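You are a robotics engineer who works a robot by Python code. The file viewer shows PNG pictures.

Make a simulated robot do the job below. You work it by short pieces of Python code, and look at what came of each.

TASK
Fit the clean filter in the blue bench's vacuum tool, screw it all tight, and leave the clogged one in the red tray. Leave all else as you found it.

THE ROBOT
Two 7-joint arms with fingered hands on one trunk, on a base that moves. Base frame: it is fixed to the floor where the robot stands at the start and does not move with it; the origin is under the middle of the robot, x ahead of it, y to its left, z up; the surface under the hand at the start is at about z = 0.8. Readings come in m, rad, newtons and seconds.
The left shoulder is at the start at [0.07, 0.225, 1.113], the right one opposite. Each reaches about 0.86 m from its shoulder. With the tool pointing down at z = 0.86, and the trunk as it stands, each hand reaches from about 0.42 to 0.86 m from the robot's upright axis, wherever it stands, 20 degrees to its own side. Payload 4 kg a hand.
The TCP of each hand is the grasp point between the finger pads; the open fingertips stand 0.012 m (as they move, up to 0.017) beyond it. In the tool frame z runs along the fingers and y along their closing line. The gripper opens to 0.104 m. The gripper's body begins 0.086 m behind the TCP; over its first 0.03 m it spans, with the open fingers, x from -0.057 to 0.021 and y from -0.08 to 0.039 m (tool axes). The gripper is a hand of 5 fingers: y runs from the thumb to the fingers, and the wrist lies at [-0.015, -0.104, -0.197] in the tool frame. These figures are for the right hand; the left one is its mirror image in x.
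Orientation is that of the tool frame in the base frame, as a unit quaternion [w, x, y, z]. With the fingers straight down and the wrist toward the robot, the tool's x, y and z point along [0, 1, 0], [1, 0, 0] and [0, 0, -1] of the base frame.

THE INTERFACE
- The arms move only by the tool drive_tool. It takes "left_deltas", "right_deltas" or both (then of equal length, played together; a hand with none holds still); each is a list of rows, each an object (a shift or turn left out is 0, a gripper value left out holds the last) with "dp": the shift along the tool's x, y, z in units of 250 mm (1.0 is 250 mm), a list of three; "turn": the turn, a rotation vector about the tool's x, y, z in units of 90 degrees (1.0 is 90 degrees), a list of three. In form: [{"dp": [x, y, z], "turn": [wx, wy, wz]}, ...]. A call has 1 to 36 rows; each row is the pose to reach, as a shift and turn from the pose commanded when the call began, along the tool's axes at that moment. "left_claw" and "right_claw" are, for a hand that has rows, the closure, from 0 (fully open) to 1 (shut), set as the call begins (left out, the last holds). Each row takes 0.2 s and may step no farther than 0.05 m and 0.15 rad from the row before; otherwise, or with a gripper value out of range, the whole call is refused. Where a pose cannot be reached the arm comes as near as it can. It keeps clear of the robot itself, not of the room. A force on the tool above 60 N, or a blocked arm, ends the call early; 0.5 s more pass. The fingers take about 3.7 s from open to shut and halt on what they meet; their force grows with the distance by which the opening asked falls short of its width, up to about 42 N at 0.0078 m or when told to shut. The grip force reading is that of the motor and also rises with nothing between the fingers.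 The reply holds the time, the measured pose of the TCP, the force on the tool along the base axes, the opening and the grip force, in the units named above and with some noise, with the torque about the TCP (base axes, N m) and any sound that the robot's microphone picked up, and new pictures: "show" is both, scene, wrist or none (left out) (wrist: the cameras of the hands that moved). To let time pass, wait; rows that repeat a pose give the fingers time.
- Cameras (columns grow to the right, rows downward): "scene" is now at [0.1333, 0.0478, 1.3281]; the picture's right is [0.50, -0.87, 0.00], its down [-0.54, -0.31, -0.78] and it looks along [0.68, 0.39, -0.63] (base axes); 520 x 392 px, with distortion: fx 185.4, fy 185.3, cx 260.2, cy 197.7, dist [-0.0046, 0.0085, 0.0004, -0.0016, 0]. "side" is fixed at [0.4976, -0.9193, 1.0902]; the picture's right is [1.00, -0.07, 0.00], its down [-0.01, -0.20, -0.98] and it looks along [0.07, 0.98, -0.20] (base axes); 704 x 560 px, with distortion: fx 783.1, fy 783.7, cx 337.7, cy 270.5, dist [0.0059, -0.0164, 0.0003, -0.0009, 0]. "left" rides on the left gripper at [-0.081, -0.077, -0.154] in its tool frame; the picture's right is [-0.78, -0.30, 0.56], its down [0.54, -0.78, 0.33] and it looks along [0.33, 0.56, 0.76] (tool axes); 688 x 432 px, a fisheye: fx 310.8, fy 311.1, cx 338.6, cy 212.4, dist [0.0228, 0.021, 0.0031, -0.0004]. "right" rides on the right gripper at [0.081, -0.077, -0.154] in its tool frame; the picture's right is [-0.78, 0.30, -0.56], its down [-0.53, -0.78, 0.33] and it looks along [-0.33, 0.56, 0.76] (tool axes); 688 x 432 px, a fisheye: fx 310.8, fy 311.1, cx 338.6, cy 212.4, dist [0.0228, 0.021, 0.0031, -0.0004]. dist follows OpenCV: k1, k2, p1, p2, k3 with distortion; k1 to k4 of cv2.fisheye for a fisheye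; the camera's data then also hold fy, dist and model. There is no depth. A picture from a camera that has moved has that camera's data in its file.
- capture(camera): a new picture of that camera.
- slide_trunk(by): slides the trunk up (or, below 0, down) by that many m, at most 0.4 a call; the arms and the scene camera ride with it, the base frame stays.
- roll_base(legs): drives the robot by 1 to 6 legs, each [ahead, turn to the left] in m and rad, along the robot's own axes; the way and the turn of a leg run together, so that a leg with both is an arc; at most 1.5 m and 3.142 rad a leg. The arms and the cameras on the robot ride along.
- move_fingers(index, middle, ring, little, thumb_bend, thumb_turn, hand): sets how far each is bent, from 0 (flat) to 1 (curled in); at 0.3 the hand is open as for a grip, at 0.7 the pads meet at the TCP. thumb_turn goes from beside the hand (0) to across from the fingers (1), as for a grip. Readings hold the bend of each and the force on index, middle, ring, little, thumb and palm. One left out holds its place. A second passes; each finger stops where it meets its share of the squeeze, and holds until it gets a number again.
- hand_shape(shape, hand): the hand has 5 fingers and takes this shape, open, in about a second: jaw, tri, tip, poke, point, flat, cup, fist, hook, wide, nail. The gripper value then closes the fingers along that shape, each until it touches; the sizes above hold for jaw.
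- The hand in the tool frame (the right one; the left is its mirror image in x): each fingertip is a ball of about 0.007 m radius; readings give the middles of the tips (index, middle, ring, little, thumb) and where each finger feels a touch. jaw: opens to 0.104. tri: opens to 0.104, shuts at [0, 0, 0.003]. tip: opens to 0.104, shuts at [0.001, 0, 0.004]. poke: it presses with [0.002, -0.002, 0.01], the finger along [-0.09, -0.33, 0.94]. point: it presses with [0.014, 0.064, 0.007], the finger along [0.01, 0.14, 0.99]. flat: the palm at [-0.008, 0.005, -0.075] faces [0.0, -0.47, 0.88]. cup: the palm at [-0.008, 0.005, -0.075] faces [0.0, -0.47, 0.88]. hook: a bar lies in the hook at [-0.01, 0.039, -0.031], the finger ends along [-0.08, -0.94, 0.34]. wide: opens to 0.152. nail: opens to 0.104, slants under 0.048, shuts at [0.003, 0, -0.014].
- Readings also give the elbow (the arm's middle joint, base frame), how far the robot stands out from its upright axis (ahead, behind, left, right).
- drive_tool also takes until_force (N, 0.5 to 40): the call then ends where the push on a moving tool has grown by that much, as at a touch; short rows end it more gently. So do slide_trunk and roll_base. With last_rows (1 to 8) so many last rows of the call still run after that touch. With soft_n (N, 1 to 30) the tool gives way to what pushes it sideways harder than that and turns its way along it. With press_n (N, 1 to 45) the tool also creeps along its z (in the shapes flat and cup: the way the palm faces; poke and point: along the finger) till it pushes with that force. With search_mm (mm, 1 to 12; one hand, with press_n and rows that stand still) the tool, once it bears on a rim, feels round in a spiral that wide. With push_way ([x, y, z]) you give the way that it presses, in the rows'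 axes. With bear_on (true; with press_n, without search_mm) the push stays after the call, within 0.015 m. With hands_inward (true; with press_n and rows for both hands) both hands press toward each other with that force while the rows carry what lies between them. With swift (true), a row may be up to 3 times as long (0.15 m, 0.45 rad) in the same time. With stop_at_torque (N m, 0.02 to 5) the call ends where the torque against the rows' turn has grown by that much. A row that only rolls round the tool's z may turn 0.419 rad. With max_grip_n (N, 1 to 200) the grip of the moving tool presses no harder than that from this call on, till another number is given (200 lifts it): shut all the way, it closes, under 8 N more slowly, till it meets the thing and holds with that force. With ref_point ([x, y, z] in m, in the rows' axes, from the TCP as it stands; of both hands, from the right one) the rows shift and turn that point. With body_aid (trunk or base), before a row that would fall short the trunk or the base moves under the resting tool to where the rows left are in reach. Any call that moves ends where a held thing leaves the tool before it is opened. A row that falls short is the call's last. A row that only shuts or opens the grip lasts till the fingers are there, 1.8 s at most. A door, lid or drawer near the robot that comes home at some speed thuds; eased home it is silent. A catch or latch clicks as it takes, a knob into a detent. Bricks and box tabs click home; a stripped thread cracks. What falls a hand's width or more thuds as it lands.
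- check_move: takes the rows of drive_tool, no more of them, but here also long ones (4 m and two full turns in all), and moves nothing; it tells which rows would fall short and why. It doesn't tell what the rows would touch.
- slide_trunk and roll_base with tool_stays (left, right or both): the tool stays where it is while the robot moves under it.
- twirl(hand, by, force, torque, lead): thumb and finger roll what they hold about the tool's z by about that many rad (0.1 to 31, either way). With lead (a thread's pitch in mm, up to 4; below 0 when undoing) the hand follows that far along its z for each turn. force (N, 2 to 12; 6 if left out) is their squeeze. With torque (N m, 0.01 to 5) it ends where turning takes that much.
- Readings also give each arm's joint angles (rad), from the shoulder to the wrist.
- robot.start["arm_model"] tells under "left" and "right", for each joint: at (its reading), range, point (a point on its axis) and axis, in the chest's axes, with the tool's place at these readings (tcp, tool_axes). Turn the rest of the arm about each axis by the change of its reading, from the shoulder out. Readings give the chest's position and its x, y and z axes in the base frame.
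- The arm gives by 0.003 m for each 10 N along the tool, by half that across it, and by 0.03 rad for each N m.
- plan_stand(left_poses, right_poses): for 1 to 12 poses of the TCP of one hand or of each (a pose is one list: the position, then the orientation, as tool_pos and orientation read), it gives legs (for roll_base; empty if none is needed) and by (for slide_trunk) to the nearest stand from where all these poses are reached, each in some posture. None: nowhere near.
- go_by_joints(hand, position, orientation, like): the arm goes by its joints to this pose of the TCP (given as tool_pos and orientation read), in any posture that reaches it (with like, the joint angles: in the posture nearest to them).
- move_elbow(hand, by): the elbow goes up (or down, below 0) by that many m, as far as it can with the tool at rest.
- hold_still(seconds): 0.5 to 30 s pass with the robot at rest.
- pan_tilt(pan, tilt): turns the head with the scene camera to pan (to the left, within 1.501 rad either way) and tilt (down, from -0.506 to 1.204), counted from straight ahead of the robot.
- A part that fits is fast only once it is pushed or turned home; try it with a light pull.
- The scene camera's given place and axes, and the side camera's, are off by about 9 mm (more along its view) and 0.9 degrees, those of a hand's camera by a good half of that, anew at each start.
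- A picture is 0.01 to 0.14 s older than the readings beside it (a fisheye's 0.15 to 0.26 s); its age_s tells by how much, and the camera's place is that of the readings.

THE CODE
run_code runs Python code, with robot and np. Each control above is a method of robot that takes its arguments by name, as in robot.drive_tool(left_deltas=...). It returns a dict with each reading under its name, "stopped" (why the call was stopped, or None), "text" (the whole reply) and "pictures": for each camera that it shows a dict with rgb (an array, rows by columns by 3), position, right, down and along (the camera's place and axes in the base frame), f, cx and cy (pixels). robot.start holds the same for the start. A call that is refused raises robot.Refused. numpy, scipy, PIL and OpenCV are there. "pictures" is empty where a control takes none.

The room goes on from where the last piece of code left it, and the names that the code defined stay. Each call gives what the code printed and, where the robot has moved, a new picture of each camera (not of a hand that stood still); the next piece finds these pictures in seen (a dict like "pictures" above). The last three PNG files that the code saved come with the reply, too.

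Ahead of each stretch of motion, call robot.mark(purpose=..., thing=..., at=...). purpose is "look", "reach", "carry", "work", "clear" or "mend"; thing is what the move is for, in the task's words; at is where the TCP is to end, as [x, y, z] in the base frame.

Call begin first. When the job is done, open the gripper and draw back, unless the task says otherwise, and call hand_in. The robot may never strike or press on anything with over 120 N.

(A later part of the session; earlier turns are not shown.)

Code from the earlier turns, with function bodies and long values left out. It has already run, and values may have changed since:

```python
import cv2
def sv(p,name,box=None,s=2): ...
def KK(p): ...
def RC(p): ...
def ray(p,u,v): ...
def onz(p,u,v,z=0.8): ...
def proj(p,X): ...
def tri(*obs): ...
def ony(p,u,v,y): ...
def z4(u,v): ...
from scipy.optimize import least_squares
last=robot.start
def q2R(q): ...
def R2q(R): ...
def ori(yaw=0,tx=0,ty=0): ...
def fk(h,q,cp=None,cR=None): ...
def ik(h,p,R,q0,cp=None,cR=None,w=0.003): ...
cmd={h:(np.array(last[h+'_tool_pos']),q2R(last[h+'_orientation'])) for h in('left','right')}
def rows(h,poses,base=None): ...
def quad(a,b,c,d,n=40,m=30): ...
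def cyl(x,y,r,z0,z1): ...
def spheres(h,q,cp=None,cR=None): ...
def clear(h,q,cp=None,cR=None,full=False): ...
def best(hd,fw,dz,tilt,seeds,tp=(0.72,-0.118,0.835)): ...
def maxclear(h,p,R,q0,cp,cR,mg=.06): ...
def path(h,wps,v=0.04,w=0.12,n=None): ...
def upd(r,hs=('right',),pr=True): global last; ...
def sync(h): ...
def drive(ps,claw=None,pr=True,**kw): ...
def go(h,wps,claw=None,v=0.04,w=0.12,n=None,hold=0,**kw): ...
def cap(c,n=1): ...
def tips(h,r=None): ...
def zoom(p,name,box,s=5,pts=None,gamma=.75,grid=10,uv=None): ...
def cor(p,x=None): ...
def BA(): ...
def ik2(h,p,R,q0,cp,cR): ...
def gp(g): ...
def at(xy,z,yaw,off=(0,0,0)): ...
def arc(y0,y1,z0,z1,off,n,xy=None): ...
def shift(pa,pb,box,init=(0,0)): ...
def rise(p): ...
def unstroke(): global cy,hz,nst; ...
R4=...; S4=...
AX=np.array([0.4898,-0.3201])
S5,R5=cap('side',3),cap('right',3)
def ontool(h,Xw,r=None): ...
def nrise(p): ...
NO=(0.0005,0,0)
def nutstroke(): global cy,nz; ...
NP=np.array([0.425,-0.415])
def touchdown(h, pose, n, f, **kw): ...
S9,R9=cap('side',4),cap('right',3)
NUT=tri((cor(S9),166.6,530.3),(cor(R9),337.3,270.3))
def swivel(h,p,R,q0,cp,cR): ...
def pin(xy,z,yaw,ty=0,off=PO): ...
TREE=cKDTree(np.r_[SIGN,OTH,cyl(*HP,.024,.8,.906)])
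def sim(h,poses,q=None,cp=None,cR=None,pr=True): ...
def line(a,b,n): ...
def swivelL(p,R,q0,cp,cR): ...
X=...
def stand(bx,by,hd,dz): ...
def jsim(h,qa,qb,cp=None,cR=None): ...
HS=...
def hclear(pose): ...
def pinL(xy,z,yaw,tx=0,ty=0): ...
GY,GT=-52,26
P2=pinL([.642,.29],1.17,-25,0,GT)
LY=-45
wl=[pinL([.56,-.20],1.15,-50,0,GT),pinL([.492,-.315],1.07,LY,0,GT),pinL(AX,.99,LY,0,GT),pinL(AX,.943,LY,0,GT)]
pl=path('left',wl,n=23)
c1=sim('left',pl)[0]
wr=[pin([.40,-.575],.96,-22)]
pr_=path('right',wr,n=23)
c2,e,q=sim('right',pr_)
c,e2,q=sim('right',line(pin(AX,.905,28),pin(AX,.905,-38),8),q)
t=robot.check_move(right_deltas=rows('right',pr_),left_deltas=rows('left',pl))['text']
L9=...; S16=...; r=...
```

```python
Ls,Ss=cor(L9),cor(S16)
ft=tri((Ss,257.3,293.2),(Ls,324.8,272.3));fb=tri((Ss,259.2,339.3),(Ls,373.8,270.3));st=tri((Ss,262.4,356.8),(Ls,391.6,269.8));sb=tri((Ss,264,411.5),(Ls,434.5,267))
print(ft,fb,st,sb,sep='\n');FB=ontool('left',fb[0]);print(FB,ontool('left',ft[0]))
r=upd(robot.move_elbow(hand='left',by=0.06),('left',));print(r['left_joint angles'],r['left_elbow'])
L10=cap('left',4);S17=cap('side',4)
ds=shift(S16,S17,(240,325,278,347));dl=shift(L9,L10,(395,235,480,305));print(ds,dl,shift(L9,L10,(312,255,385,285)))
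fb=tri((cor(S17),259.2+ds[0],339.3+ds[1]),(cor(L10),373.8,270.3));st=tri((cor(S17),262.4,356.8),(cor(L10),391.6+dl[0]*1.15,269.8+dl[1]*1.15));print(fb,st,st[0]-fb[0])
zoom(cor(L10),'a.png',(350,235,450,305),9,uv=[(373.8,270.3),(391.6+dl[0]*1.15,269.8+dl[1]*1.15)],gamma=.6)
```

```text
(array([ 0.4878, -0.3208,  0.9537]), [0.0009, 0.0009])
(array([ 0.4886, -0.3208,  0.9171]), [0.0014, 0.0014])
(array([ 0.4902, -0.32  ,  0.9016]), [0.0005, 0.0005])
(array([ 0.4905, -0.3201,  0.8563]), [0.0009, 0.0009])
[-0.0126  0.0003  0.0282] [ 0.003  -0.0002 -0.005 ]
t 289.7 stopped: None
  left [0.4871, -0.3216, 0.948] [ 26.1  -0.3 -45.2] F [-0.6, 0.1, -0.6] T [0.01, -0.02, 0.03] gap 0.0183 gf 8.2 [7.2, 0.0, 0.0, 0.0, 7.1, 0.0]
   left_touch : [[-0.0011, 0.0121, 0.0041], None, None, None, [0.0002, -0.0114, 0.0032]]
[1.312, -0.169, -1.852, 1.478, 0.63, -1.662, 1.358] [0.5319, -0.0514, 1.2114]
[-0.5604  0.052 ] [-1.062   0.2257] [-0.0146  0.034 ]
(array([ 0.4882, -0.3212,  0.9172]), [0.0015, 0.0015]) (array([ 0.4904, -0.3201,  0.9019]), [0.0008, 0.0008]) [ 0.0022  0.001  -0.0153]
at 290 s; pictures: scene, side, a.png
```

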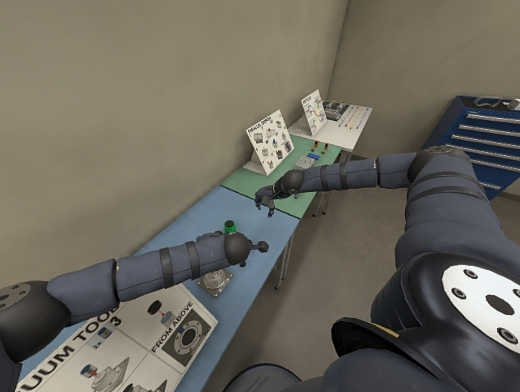

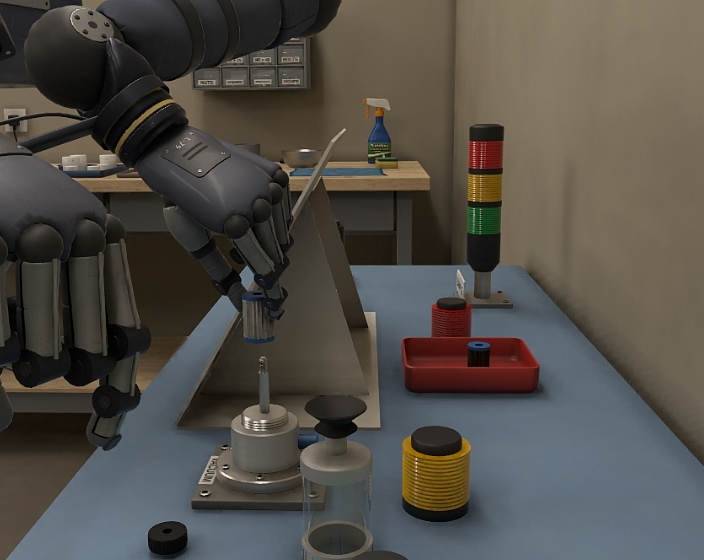

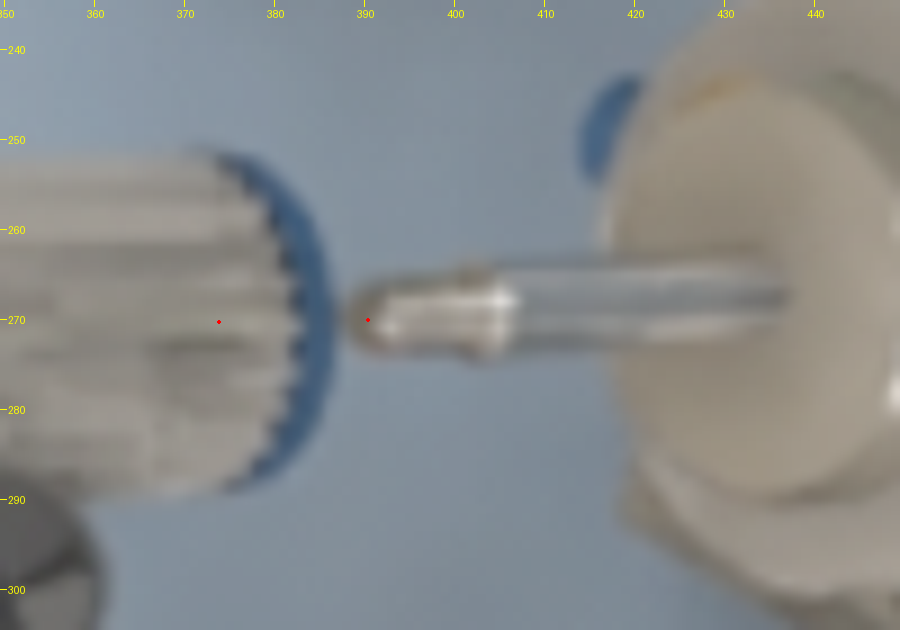

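```python
def rel(h,d): return (cmd[h][0]+np.array(d),cmd[h][1])
r=go('left',[rel('left',[.0024,.0012,-.011])],n=5)
L11=cap('left',4);S18=cap('side',4)
def shiftw(pa,pb,box,w=20):
    from scipy.ndimage import map_coordinates,gaussian_filter
    A=gaussian_filter(pa['rgb'].mean(2),.8);B=gaussian_filter(pb['rgb'].mean(2),.8)
    v,u=np.mgrid[box[1]:box[3],box[0]:box[2]];t=A[v,u].ravel()
    m=cv2.matchTemplate(B[box[1]-w:box[3]+w,box[0]-w:box[2]+w].astype(np.float32),A[v,u].astype(np.float32),cv2.TM_CCOEFF_NORMED);j,i=np.unravel_index(m.argmax(),m.shape)
    f=lambda x:map_coordinates(B,[v.ravel()+x[1],u.ravel()+x[0]],order=1)*x[2]+x[3]-t
    return least_squares(f,[i-w+.01,j-w+.01,1,0]).x[:2]
print(shiftw(S16,S18,(240,325,278,345)),shiftw(L9,L11,(400,255,440,282)))
zoom(cor(L11),'a.png',(310,235,450,305),7,gamma=.6);zoom(cor(S18),'b.png',(230,295,300,420),8,gamma=.6)
```

```text
t 291.0 stopped: None
  left [0.4907, -0.3215, 0.9357] [ 26.2  -0.  -44.7] F [-0.7, -0.2, 0.2] T [-0.02, -0.02, -0.01] gap 0.0183 gf 8.1 [7.2, 0.0, 0.0, 0.0, 7.2, 0.1]
   left_touch : [[-0.001, 0.0125, 0.0046], None, None, None, [-0.0005, -0.0117, 0.0027]]
   left joints allow a turn about the tool's z of : [2.269, -0.524]
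[ 3.5583 13.7269] [-8.4607  0.8366]
at 291 s; pictures: scene, left, side, a.png, b.png
```

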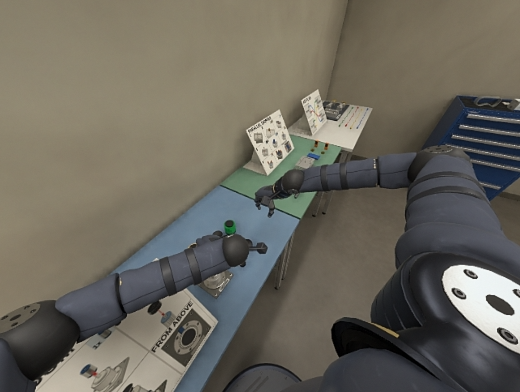

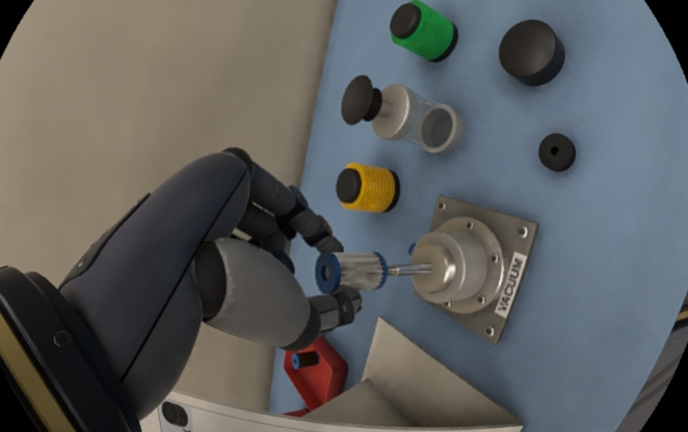

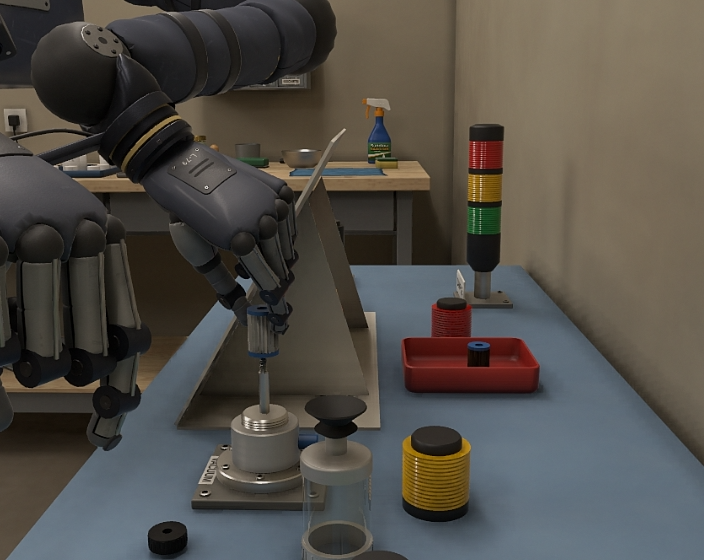

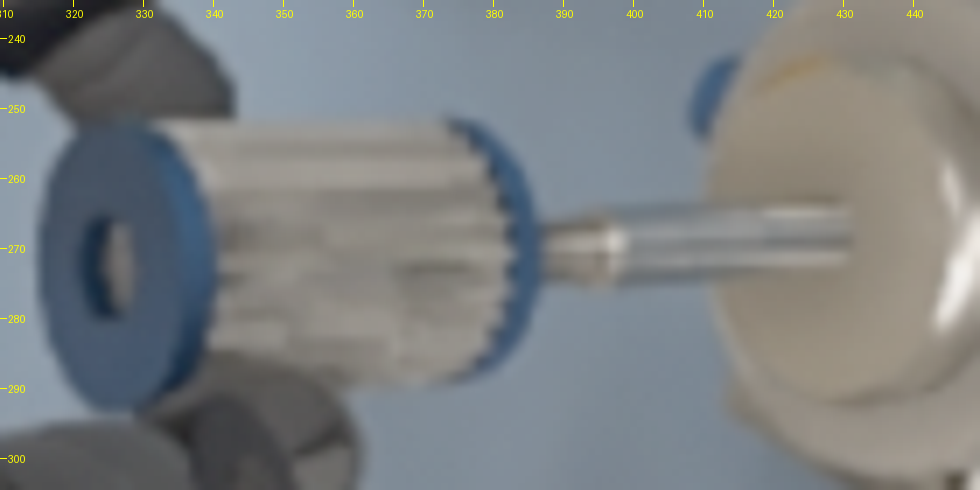

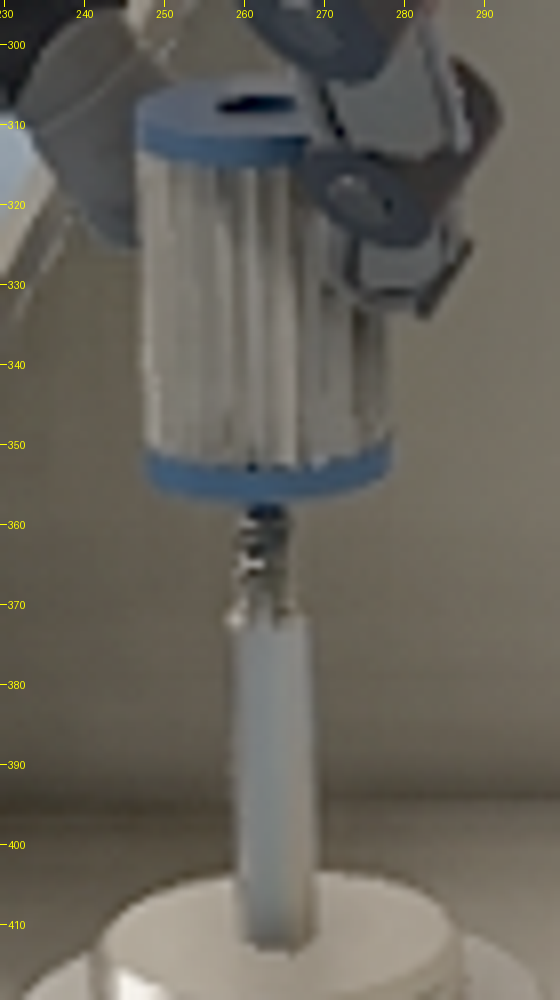

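```python
z0=last['left_tool_pos'][2]
r=touchdown('left',rel('left',[-.0003,.0005,-.055]),18,3.0);print(z0-r['left_tool_pos'][2],r['left_elbow'])
L12=cap('left',3);S19=cap('side',3)
zoom(cor(L12),'a.png',(290,225,430,315),7,gamma=.6);zoom(cor(S19),'b.png',(225,315,305,435),8,gamma=.6)
```

```text
t 294.9 stopped: stopped in row 17 (left hand): the force on the tool changed by as much as was asked; the commanded pose now lies on the row's line, as far along as the tool got
  left [0.4896, -0.3209, 0.8862] [ 26.3  -0.  -44.8] F [-1.5, -0.5, -0.3] T [0.02, 0.0, 0.01] gap 0.0183 gf 7.4 [7.3, 0.0, 0.1, 0.0, 7.7, 0.1]
   left_touch : [[-0.0012, 0.0105, 0.0031], None, None, None, [-0.0004, -0.0124, 0.0034]]
   left joints allow a turn about the tool's z of : [2.094, -0.349]
   stopped in row 17 (left hand) : the force on the tool changed by as much as was asked; the commanded pose now lies on the row's line, as far along as the tool got
0.04949999999999999 [0.4962, -0.0213, 1.1109]
at 295 s; pictures: scene, left, side, a.png, b.png
```

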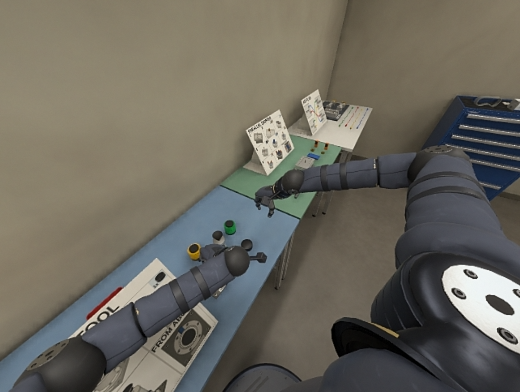

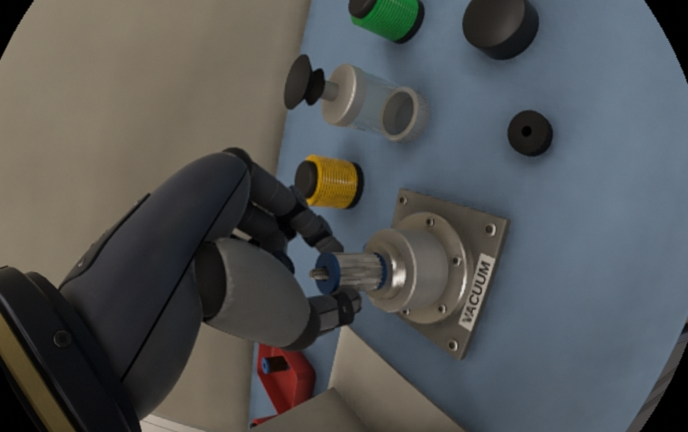

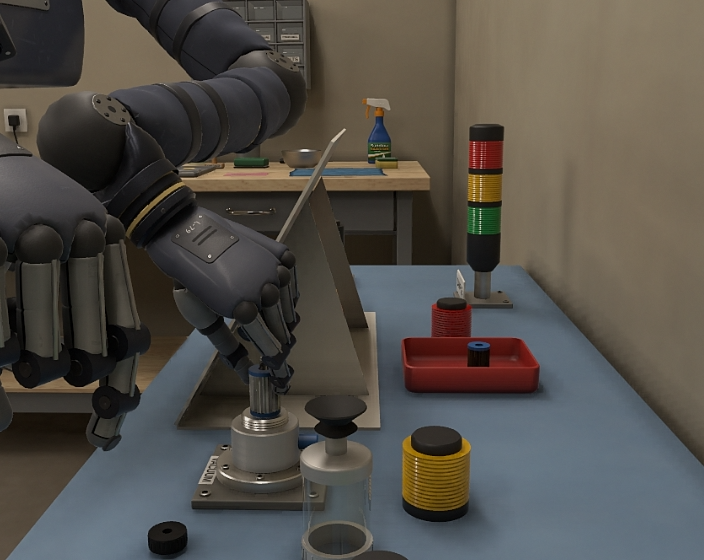

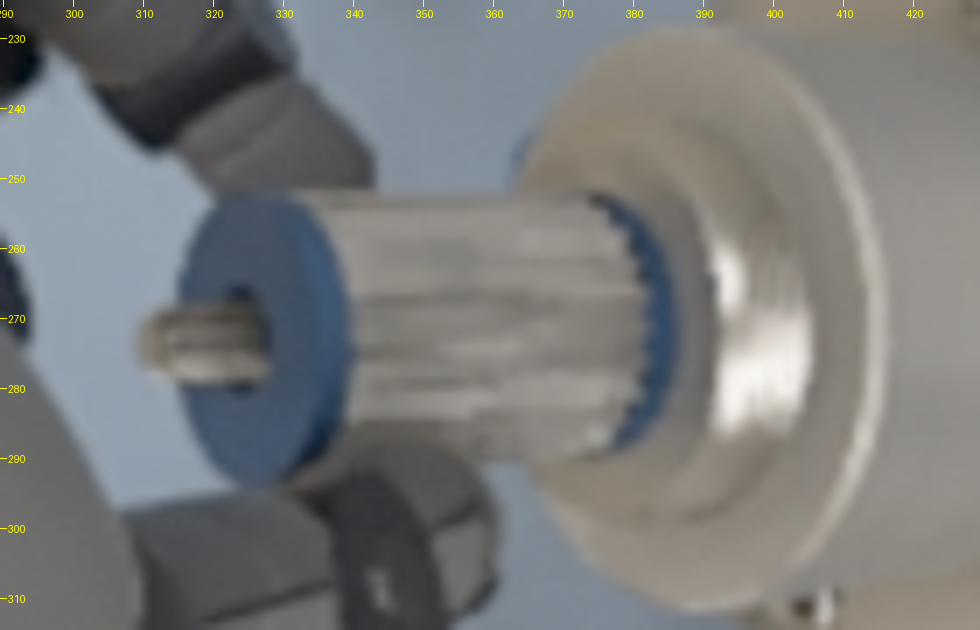

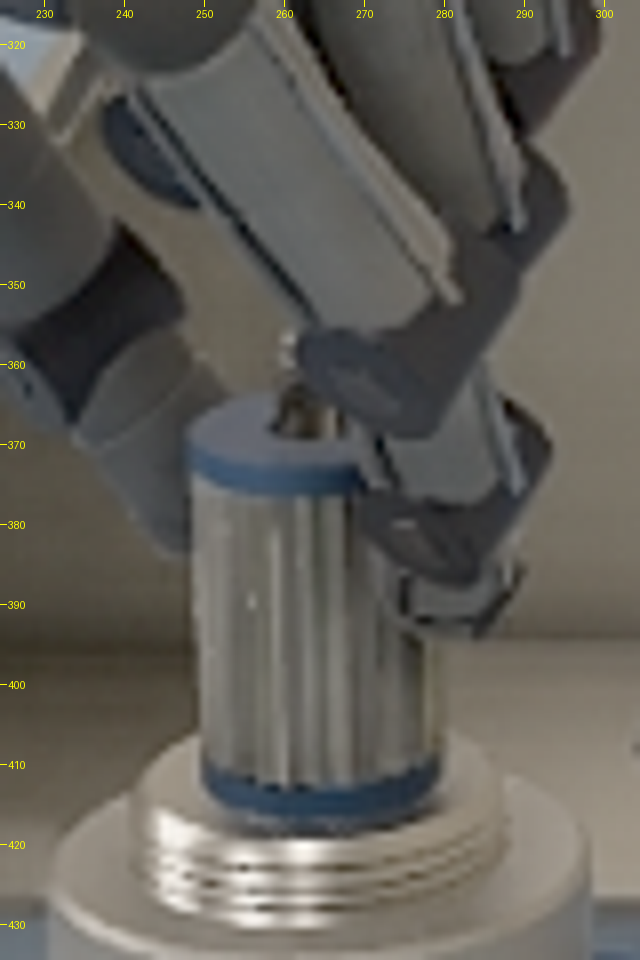

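```python
robot.mark(purpose='clear',thing='clean filter',at=[0.65,0.01,1.175])
r=drive({'left':[cmd['left']]},claw=gp(.040),pr=False)
wl=[pinL(AX,.93,LY,0,GT),pinL([.483,-.315],1.03,LY,0,GT),pinL([.51,-.24],1.15,-48,0,18),pinL([.65,.01],1.175,-50,0,0)]
print('nut moved?',shiftw(S9,cap('side',2),(148,520,188,556)))
NP=np.array([.4240,-.4164]);wr=[pin([.415,-.47],.905,-16),pin(NP,.865,-12),pin(NP,.832,-12)]
pl=path('left',wl,n=22);pr_=[cmd['right']]*9+path('right',wr,n=13)
c1=sim('left',pl)[0];c2=sim('right',pr_)[0];print([round(float((TREE.query(p+R.apply(HS[:,:3]))[0]-HS[:,3]).min()),3) for p,R in pl])
t=robot.check_move(right_deltas=rows('right',pr_),left_deltas=rows('left',pl))['text'];print(t)
if min(c1,c2)>.025 and t.startswith('every'):
    robot.mark(purpose='reach',thing="filter's knurled nut",at=list(pin(NP,.808,-12)[0]))
    r=drive({'left':pl,'right':pr_});print(r['left_joint angles'],r['left_elbow'],r['right_joint angles'])
    S20=cap('side',4);R20=cap('right',4)
    zoom(cor(S20),'a.png',(235,345,295,435),10);zoom(cor(R20),'b.png',(260,200,400,350),6,np.r_[tips('right'),[NUT[0]]],gamma=.55);zoom(cor(S20),'c.png',(100,460,230,560),7,np.r_[tips('right'),[NUT[0]]],gamma=.55)
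```

```text
nut moved? [ 0.0416 -0.2732]
left clear [0.035 0.035 0.04  0.053 0.076 0.102 0.109 0.117 0.127 0.137 0.142 0.144
 0.146 0.149 0.151 0.154 0.157 0.16  0.164 0.169 0.173 0.175] err 0.0 [ 1.82  1.36 -1.56  2.26  1.42 -1.19  0.61] [0.54 0.4  1.32]
right clear [0.194 0.194 0.194 0.194 0.194 0.194 0.194 0.194 0.194 0.188 0.177 0.161
 0.145 0.13  0.115 0.101 0.087 0.075 0.066 0.058 0.054 0.053] err 0.0 [ 0.84  1.01 -1.56  1.89 -2.79  0.72 -2.06] [ 0.07 -0.52  1.17]
[0.012, 0.015, 0.037, 0.065, 0.08, 0.084, 0.087, 0.087, 0.085, 0.085, 0.085, 0.084, 0.086, 0.09, 0.093, 0.097, 0.098, 0.1, 0.103, 0.108, 0.112, 0.114]
every row is in reach
left fingertips at the last pose, as now bent (base frame): [[0.667, -0.011, 1.176], [0.654, 0.018, 1.228], [0.664, 0.031, 1.236], [0.672, 0.039, 1.242], [0.631, 0.031, 1.177]]
right fingertips at the last pose, as now bent (base frame): [[0.451, -0.424, 0.83], [0.418, -0.426, 0.883], [0.412, -0.441, 0.891], [0.409, -0.452, 0.897], [0.397, -0.413, 0.832]]
t 301.4 stopped: None
  left [0.6508, 0.0091, 1.1783] [  0.3  -0.1 -50. ] F [0.5, 0.5, -0.2] T [-0.04, 0.05, 0.02] gap 0.0404 gf 0.0 [0.0, 0.0, 0.0, 0.0, 0.0, 0.0]
  right [0.4246, -0.4193, 0.833] [  0.   -0.2 -11.8] F [1.6, 0.5, 0.4] T [0.0, -0.01, -0.01] gap 0.0383 gf 0.1 [0.0, 0.0, 0.1, 0.0, 0.0, 0.0]
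   left joints allow a turn about the tool's z of : [3.491, -2.618]
   right joints allow a turn about the tool's z of : [0.0, -0.698]
[1.602, 1.354, -1.325, 2.26, 1.393, -1.237, 0.604] [0.5392, 0.3993, 1.3093] [1.068, 0.984, -1.85, 1.876, -2.859, 0.67, -1.862]
at 301 s; pictures: scene, right, left, side, a.png, b.png, c.png
```

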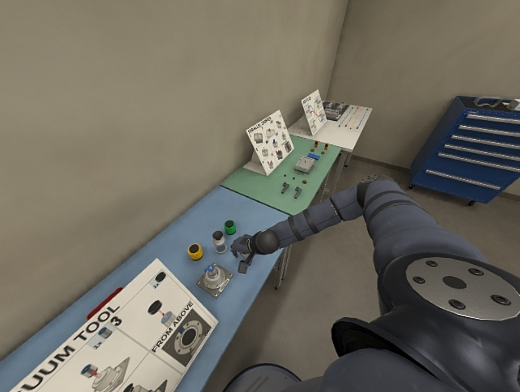

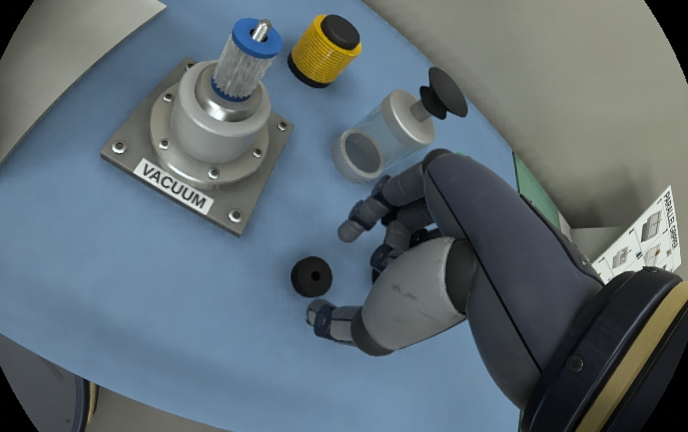

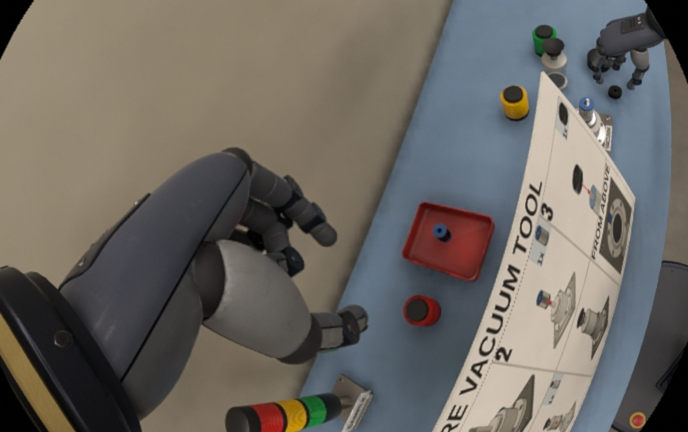

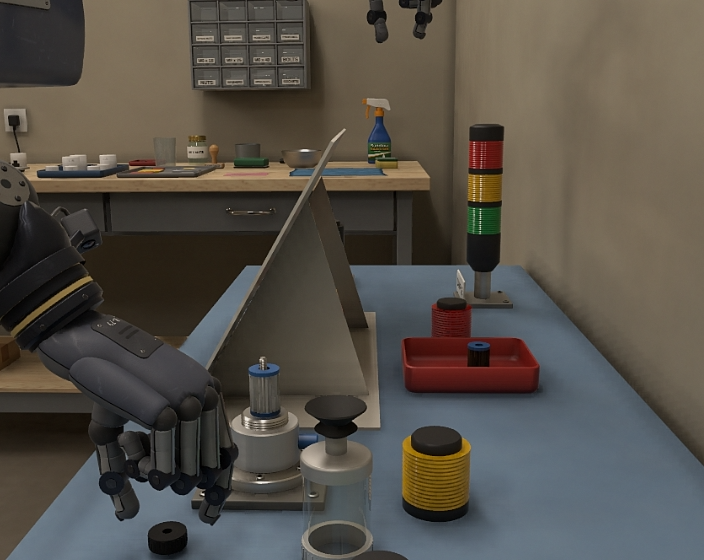

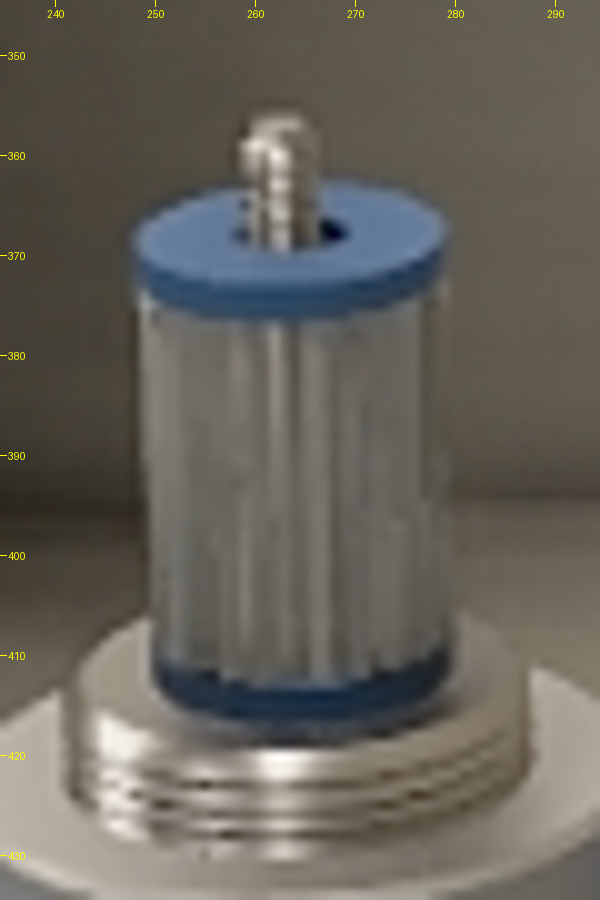

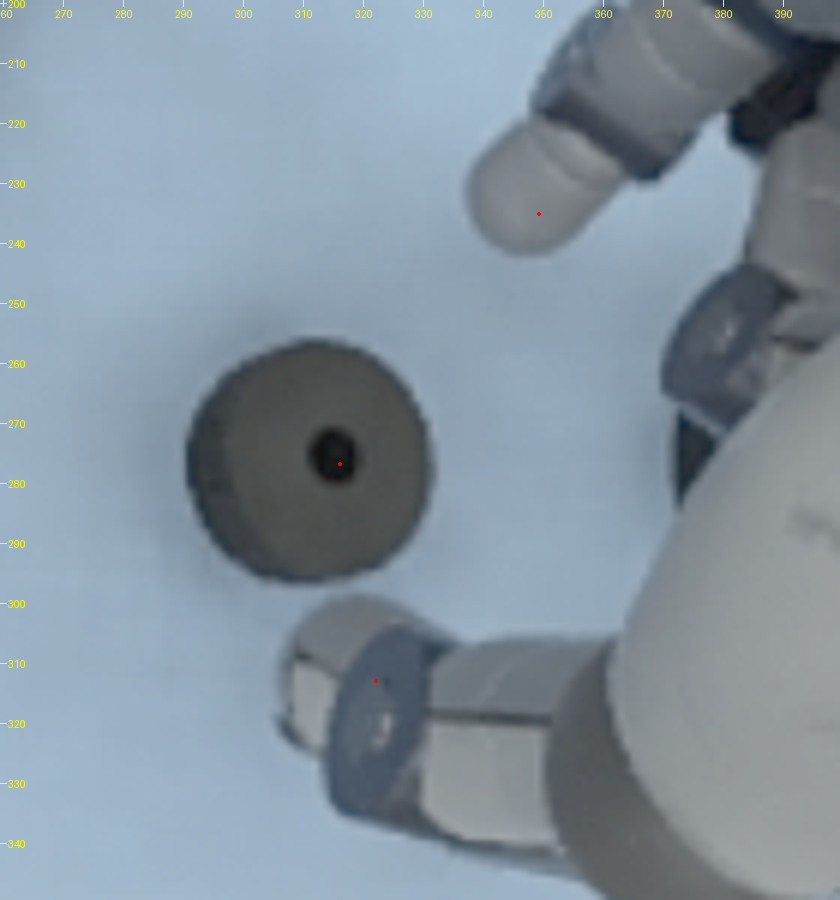

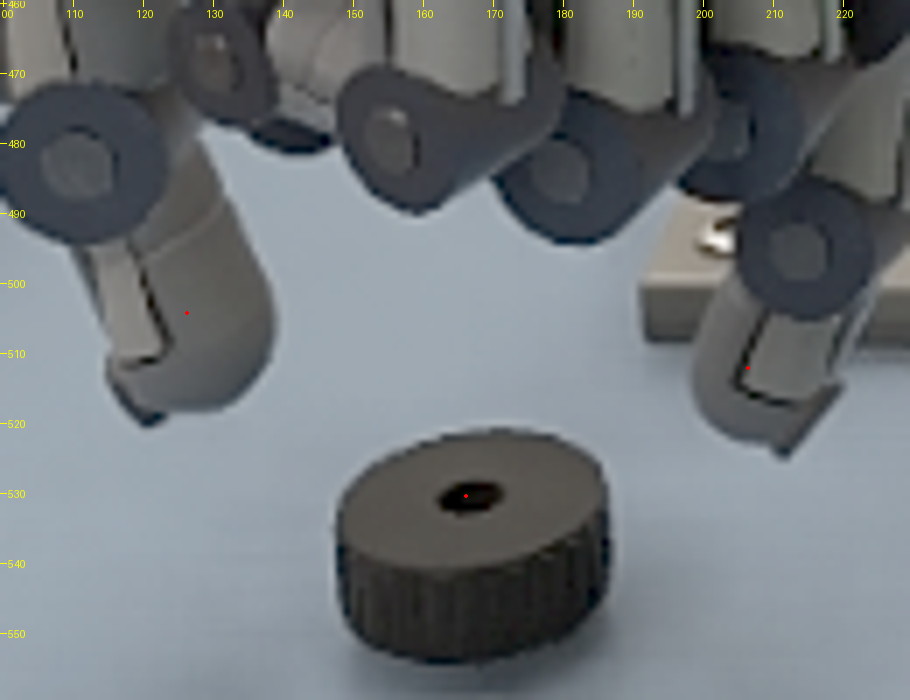

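```python
n2=tri((cor(S20),166.6,530.3),(cor(R20),315.1,275.3));print(n2)
sync('right');NP=np.array([.4246,-.4159])
r=go('right',[at(NP,.823,-3,NO),at(NP,.8118,0,NO)],claw=gp(.035),n=7);print(ontool('right',n2[0]),r['right_joint angles'])
S21=cap('side',4);R21=cap('right',4)
zoom(cor(R21),'b.png',(270,200,400,350),6,tips('right'),gamma=.55);zoom(cor(S21),'c.png',(100,460,230,560),7,tips('right'),gamma=.55)
```

```text
(array([ 0.4238, -0.4157,  0.8104]), [0.0003, 0.0003])
t 303.2 stopped: None
  right [0.4257, -0.4153, 0.8138] [-0.4  0.2 -0.2] F [0.1, 0.1, -0.7] T [0.0, 0.01, 0.0] gap 0.0357 gf 0.1 [0.0, 0.0, 0.1, 0.0, 0.0, 0.1]
   right joints allow a turn about the tool's z of : [0.175, -0.524]
[-0.0004 -0.0019  0.0034] [1.065, 0.969, -1.873, 1.787, -2.77, 0.487, -2.105]
at 303 s; pictures: scene, right, side, b.png, c.png
```

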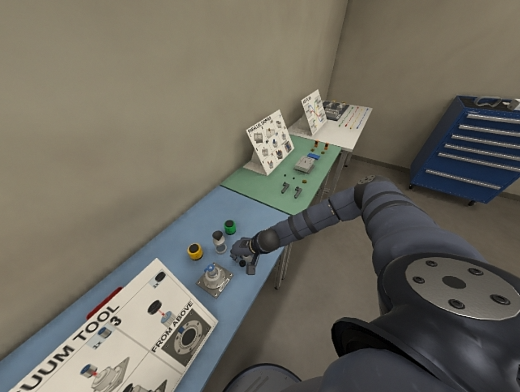

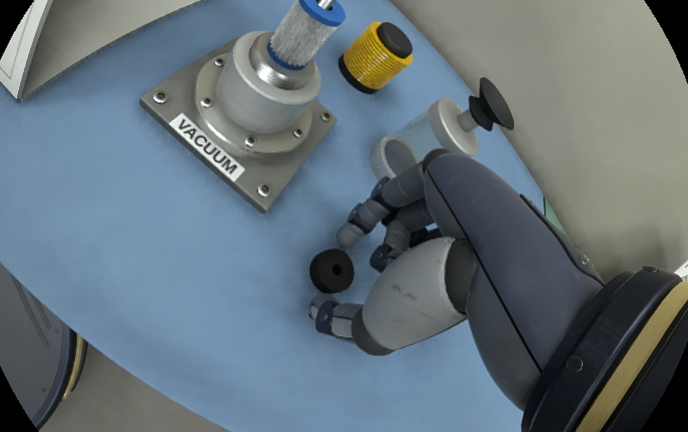

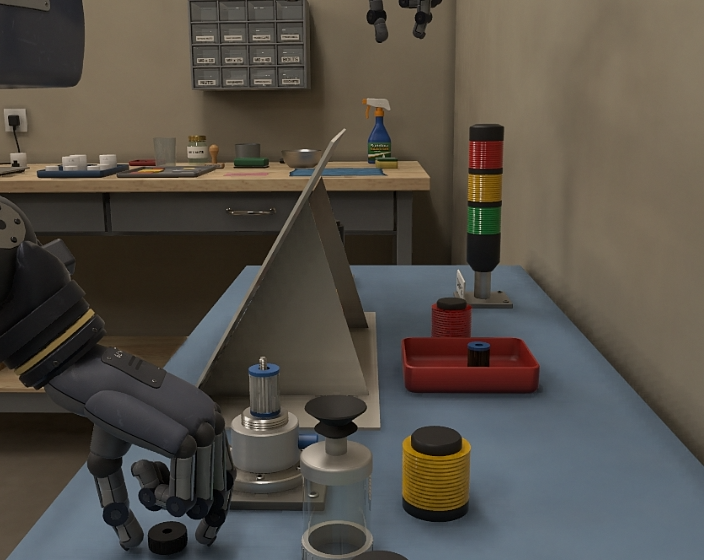

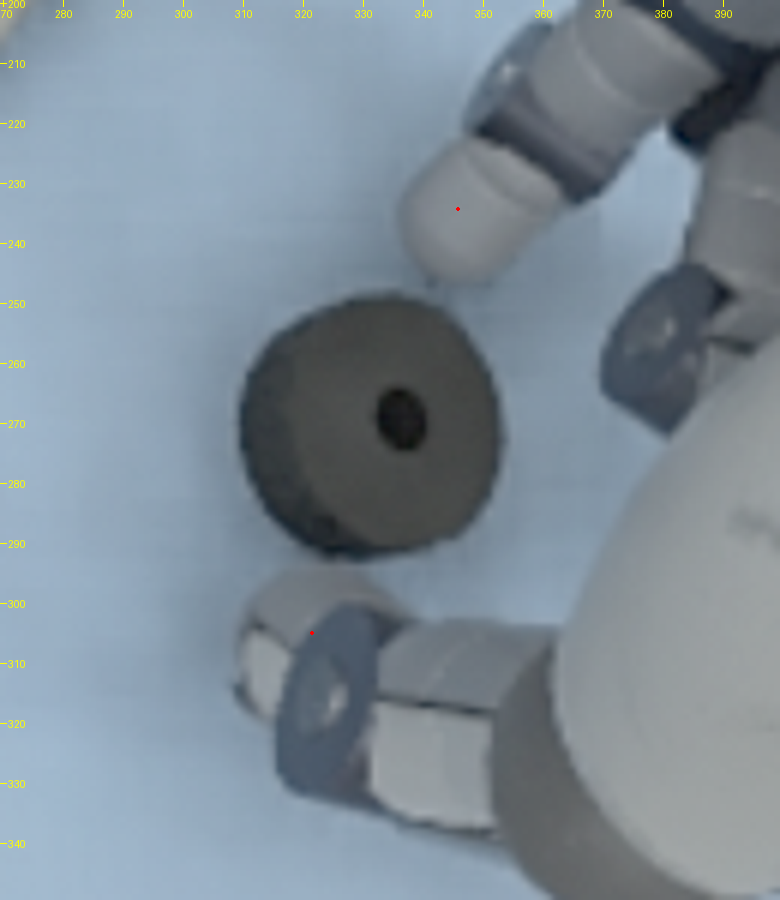

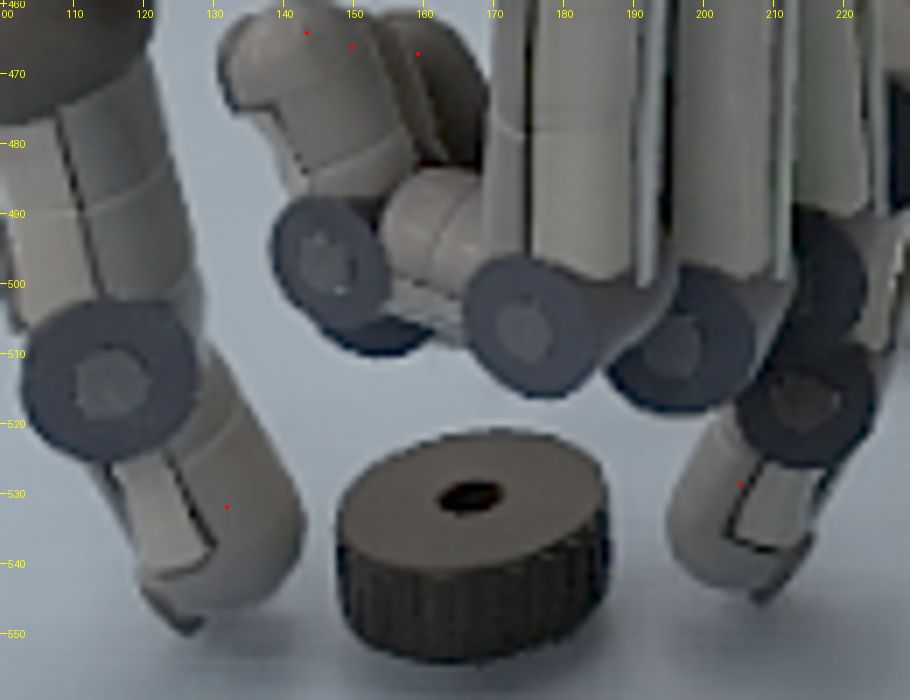

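```python
g=rel('right',[-.0005,0,-.0012])
r=drive({'right':[g]*6},claw=1,max_grip_n=8);print(r['right_fingertips'])
R22=cap('right',3);S22=cap('side',3)
if min(r['right_finger forces'][0],r['right_finger forces'][4])>4:
    robot.mark(purpose='carry',thing="filter's knurled nut",at=list(at(AX,.908,24,NO)[0]))
    wp=[at(NP,.86,2,NO),at(NP*.55+AX*.45,.925,12,NO),at(AX,.93,23,NO),at(AX,.919,24,NO)]
    ps=path('right',wp,v=.02);print(robot.check_move(right_deltas=rows('right',ps))['text'])
    r=drive({'right':ps});print(r['right_joint angles'],r['right_fingertips'])
S23=cap('side',4);R23=cap('right',4);L23=cap('left',4)
zoom(cor(R23),'a.png',(270,230,380,320),9,[X['stud']],gamma=.5);zoom(cor(S23),'b.png',(220,310,310,390),10,tips('right'),gamma=.5)
```

```text
t 304.9 stopped: None
  right [0.4244, -0.4161, 0.8118] [-0.4  0.2 -0.3] F [0.3, 0.1, 0.3] T [0.0, -0.01, 0.03] gap 0.0227 gf 7.8 [7.5, 0.1, 0.0, 0.1, 7.1, 0.0]
   left_mean force : [-0.01, -0.03, 0.06]
   right_mean force : [0.26, -0.24, 0.75]
   right_touch : [[0.0, 0.011, 0.0043], None, None, None, [-0.0001, -0.0141, 0.002]]
   right joints allow a turn about the tool's z of : [0.175, -0.524]
[[0.001, 0.0157, 0.0042], [-0.0084, -0.0045, -0.053], [-0.0238, -0.0067, -0.0606], [-0.0354, -0.0082, -0.0666], [-0.0003, -0.0189, 0.0029]]
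every row is in reach
right fingertips at the last pose, as now bent (base frame): [[0.504, -0.312, 0.916], [0.49, -0.329, 0.973], [0.493, -0.344, 0.981], [0.497, -0.355, 0.987], [0.473, -0.327, 0.917]]
t 308.1 stopped: None
  right [0.4904, -0.319, 0.9215] [ 0.   0.2 23.7] F [0.1, 0.1, -0.6] T [0.04, 0.02, 0.01] gap 0.0227 gf 8.3 [7.1, 0.0, 0.1, 0.0, 7.2, 0.0]
   right_touch : [[0.0013, 0.0111, 0.0038], None, None, None, [-0.0003, -0.0123, 0.002]]
   right joints allow a turn about the tool's z of : [6.109, -0.175]
[1.445, 0.782, -2.004, 1.906, -2.178, 0.513, -2.635] [[0.001, 0.0157, 0.0042], [-0.0089, -0.0021, -0.0589], [-0.0243, -0.0041, -0.0656], [-0.0367, -0.0062, -0.0698], [0.0011, -0.0187, 0.0021]]
at 308 s; pictures: scene, right, side, a.png, b.png
```

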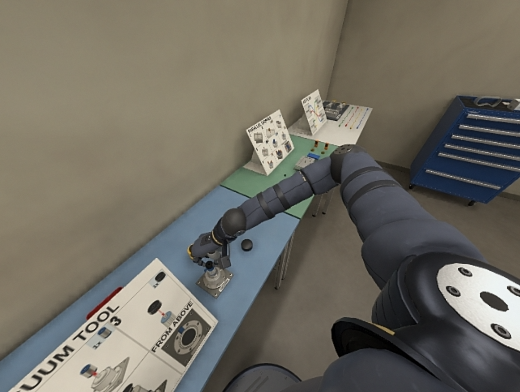

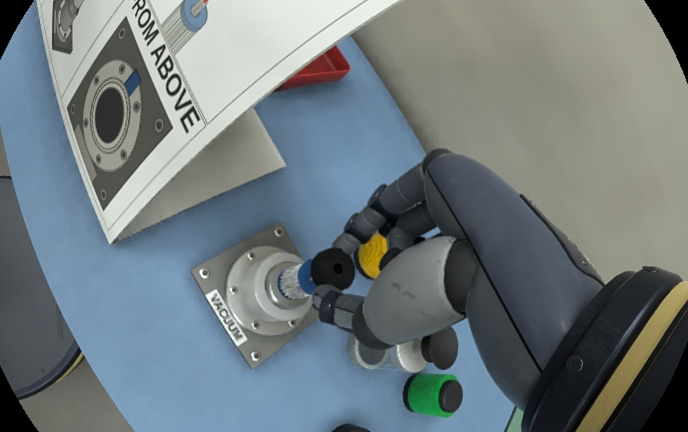

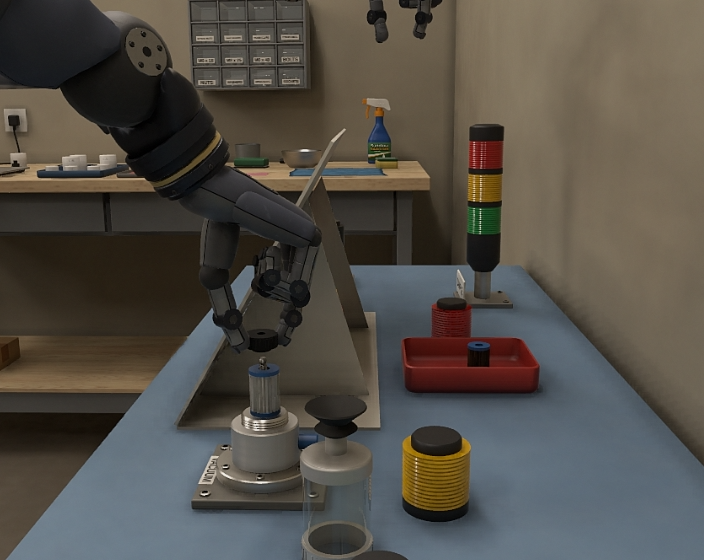

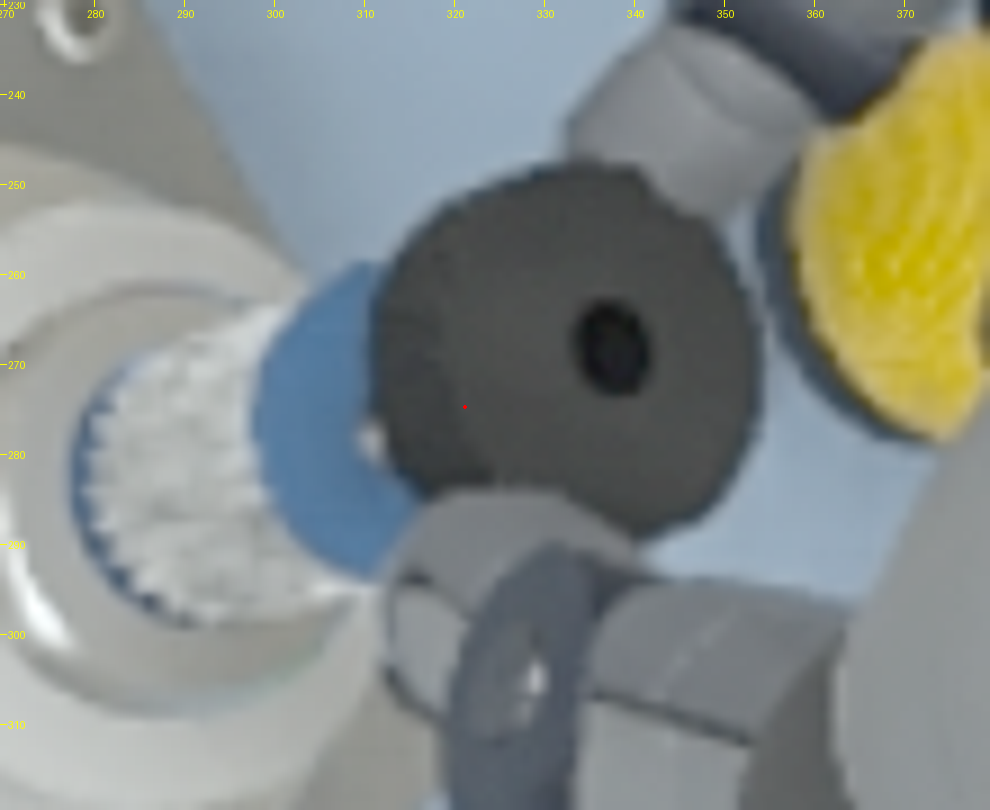

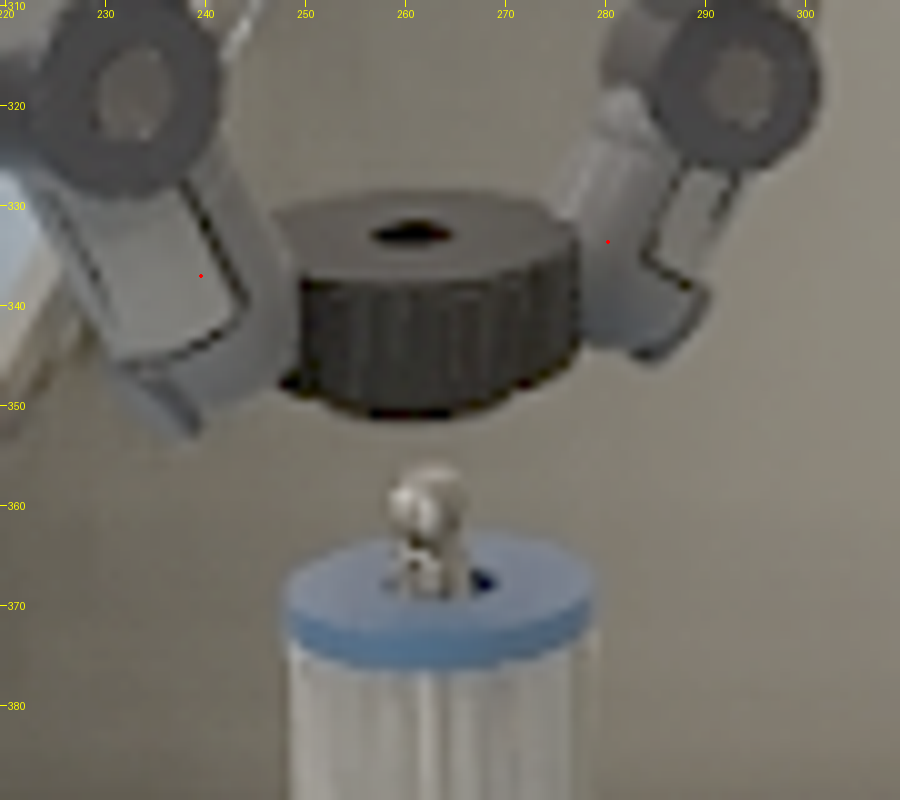

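```python
from scipy.ndimage import gaussian_filter
def blob(p,uv,w=4,s=1.6):
    g=p['rgb'].mean(2);d=gaussian_filter(g,s)-gaussian_filter(g,s*1.8);u,v=np.round(uv).astype(int)
    a=d[v-w:v+w+1,u-w:u+w+1];j,i=np.unravel_index(a.argmin(),a.shape);u+=i-w;v+=j-w
    return np.array([u+.5*(d[v,u-1]-d[v,u+1])/(d[v,u-1]-2*d[v,u]+d[v,u+1]),v+.5*(d[v-1,u]-d[v+1,u])/(d[v-1,u]-2*d[v,u]+d[v+1,u])])
def reloc(p,names=('s++','s-+','s--')):
    c=cor(p);Y=np.array([X[n] for n in names]);uv=np.array([blob(p,q) for q in proj(c,Y)])
    f=lambda x:np.r_[(proj(cor(c,x),Y)-uv).ravel()/.3,x[:3]/.001,x[3:]/.003]
    x=least_squares(f,np.zeros(6),x_scale=.001).x;print('reloc',(uv-proj(c,Y)).round(1).tolist(),x);return cor(c,x)
Rr=reloc(R23);nt=tri((Rr,337.5,268.1),(cor(S23),260.6,332.7));print(nt,X['stud'],X['stud']-nt[0])
print('check with seated nut',tri((reloc(R5,('s++','s-+','s+-')),337.2,269.8),(cor(S4),262.2,351.9)),tri((reloc(R4),307.5,277.2),(cor(S4),262.2,351.9)))
ring=lambda c,r,dz=0:np.array([[c[0]+r*np.cos(a),c[1]+r*np.sin(a),c[2]+dz] for a in np.linspace(0,6.283,25)])
pts=np.r_[ring(nt[0],.013),ring(nt[0],.013,-.0105)]
zoom(Rr,'a.png',(270,230,380,320),9,np.r_[pts,ring(np.r_[X['stud'][:2],.8928],.012)],gamma=.5);zoom(cor(S23),'b.png',(220,310,310,390),10,pts,gamma=.5)
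```

```text
reloc [[0.7, -0.6], [0.8, -0.3], [0.9, -0.4]] [-0.0005  0.0002  0.     -0.001  -0.0009  0.0008]
(array([ 0.4891, -0.3193,  0.9208]), [0.0002, 0.0002]) [ 0.4902 -0.3204  0.9011] [ 0.0011 -0.0012 -0.0197]
reloc [[-0.9, -1.4], [-1.9, -0.8], [-0.2, -1.4]] [ 0.0004  0.0008  0.0016 -0.0012 -0.0004 -0.0025]
reloc [[0.7, -1.2], [0.4, -0.8], [0.9, -0.8]] [-0.0005  0.0007  0.0006 -0.0016 -0.0011  0.0002]
check with seated nut (array([ 0.4897, -0.3194,  0.9051]), [0.0001, 0.0001]) (array([ 0.4894, -0.3196,  0.905 ]), [0.0004, 0.0004])
at 308 s; pictures: a.png, b.png
```

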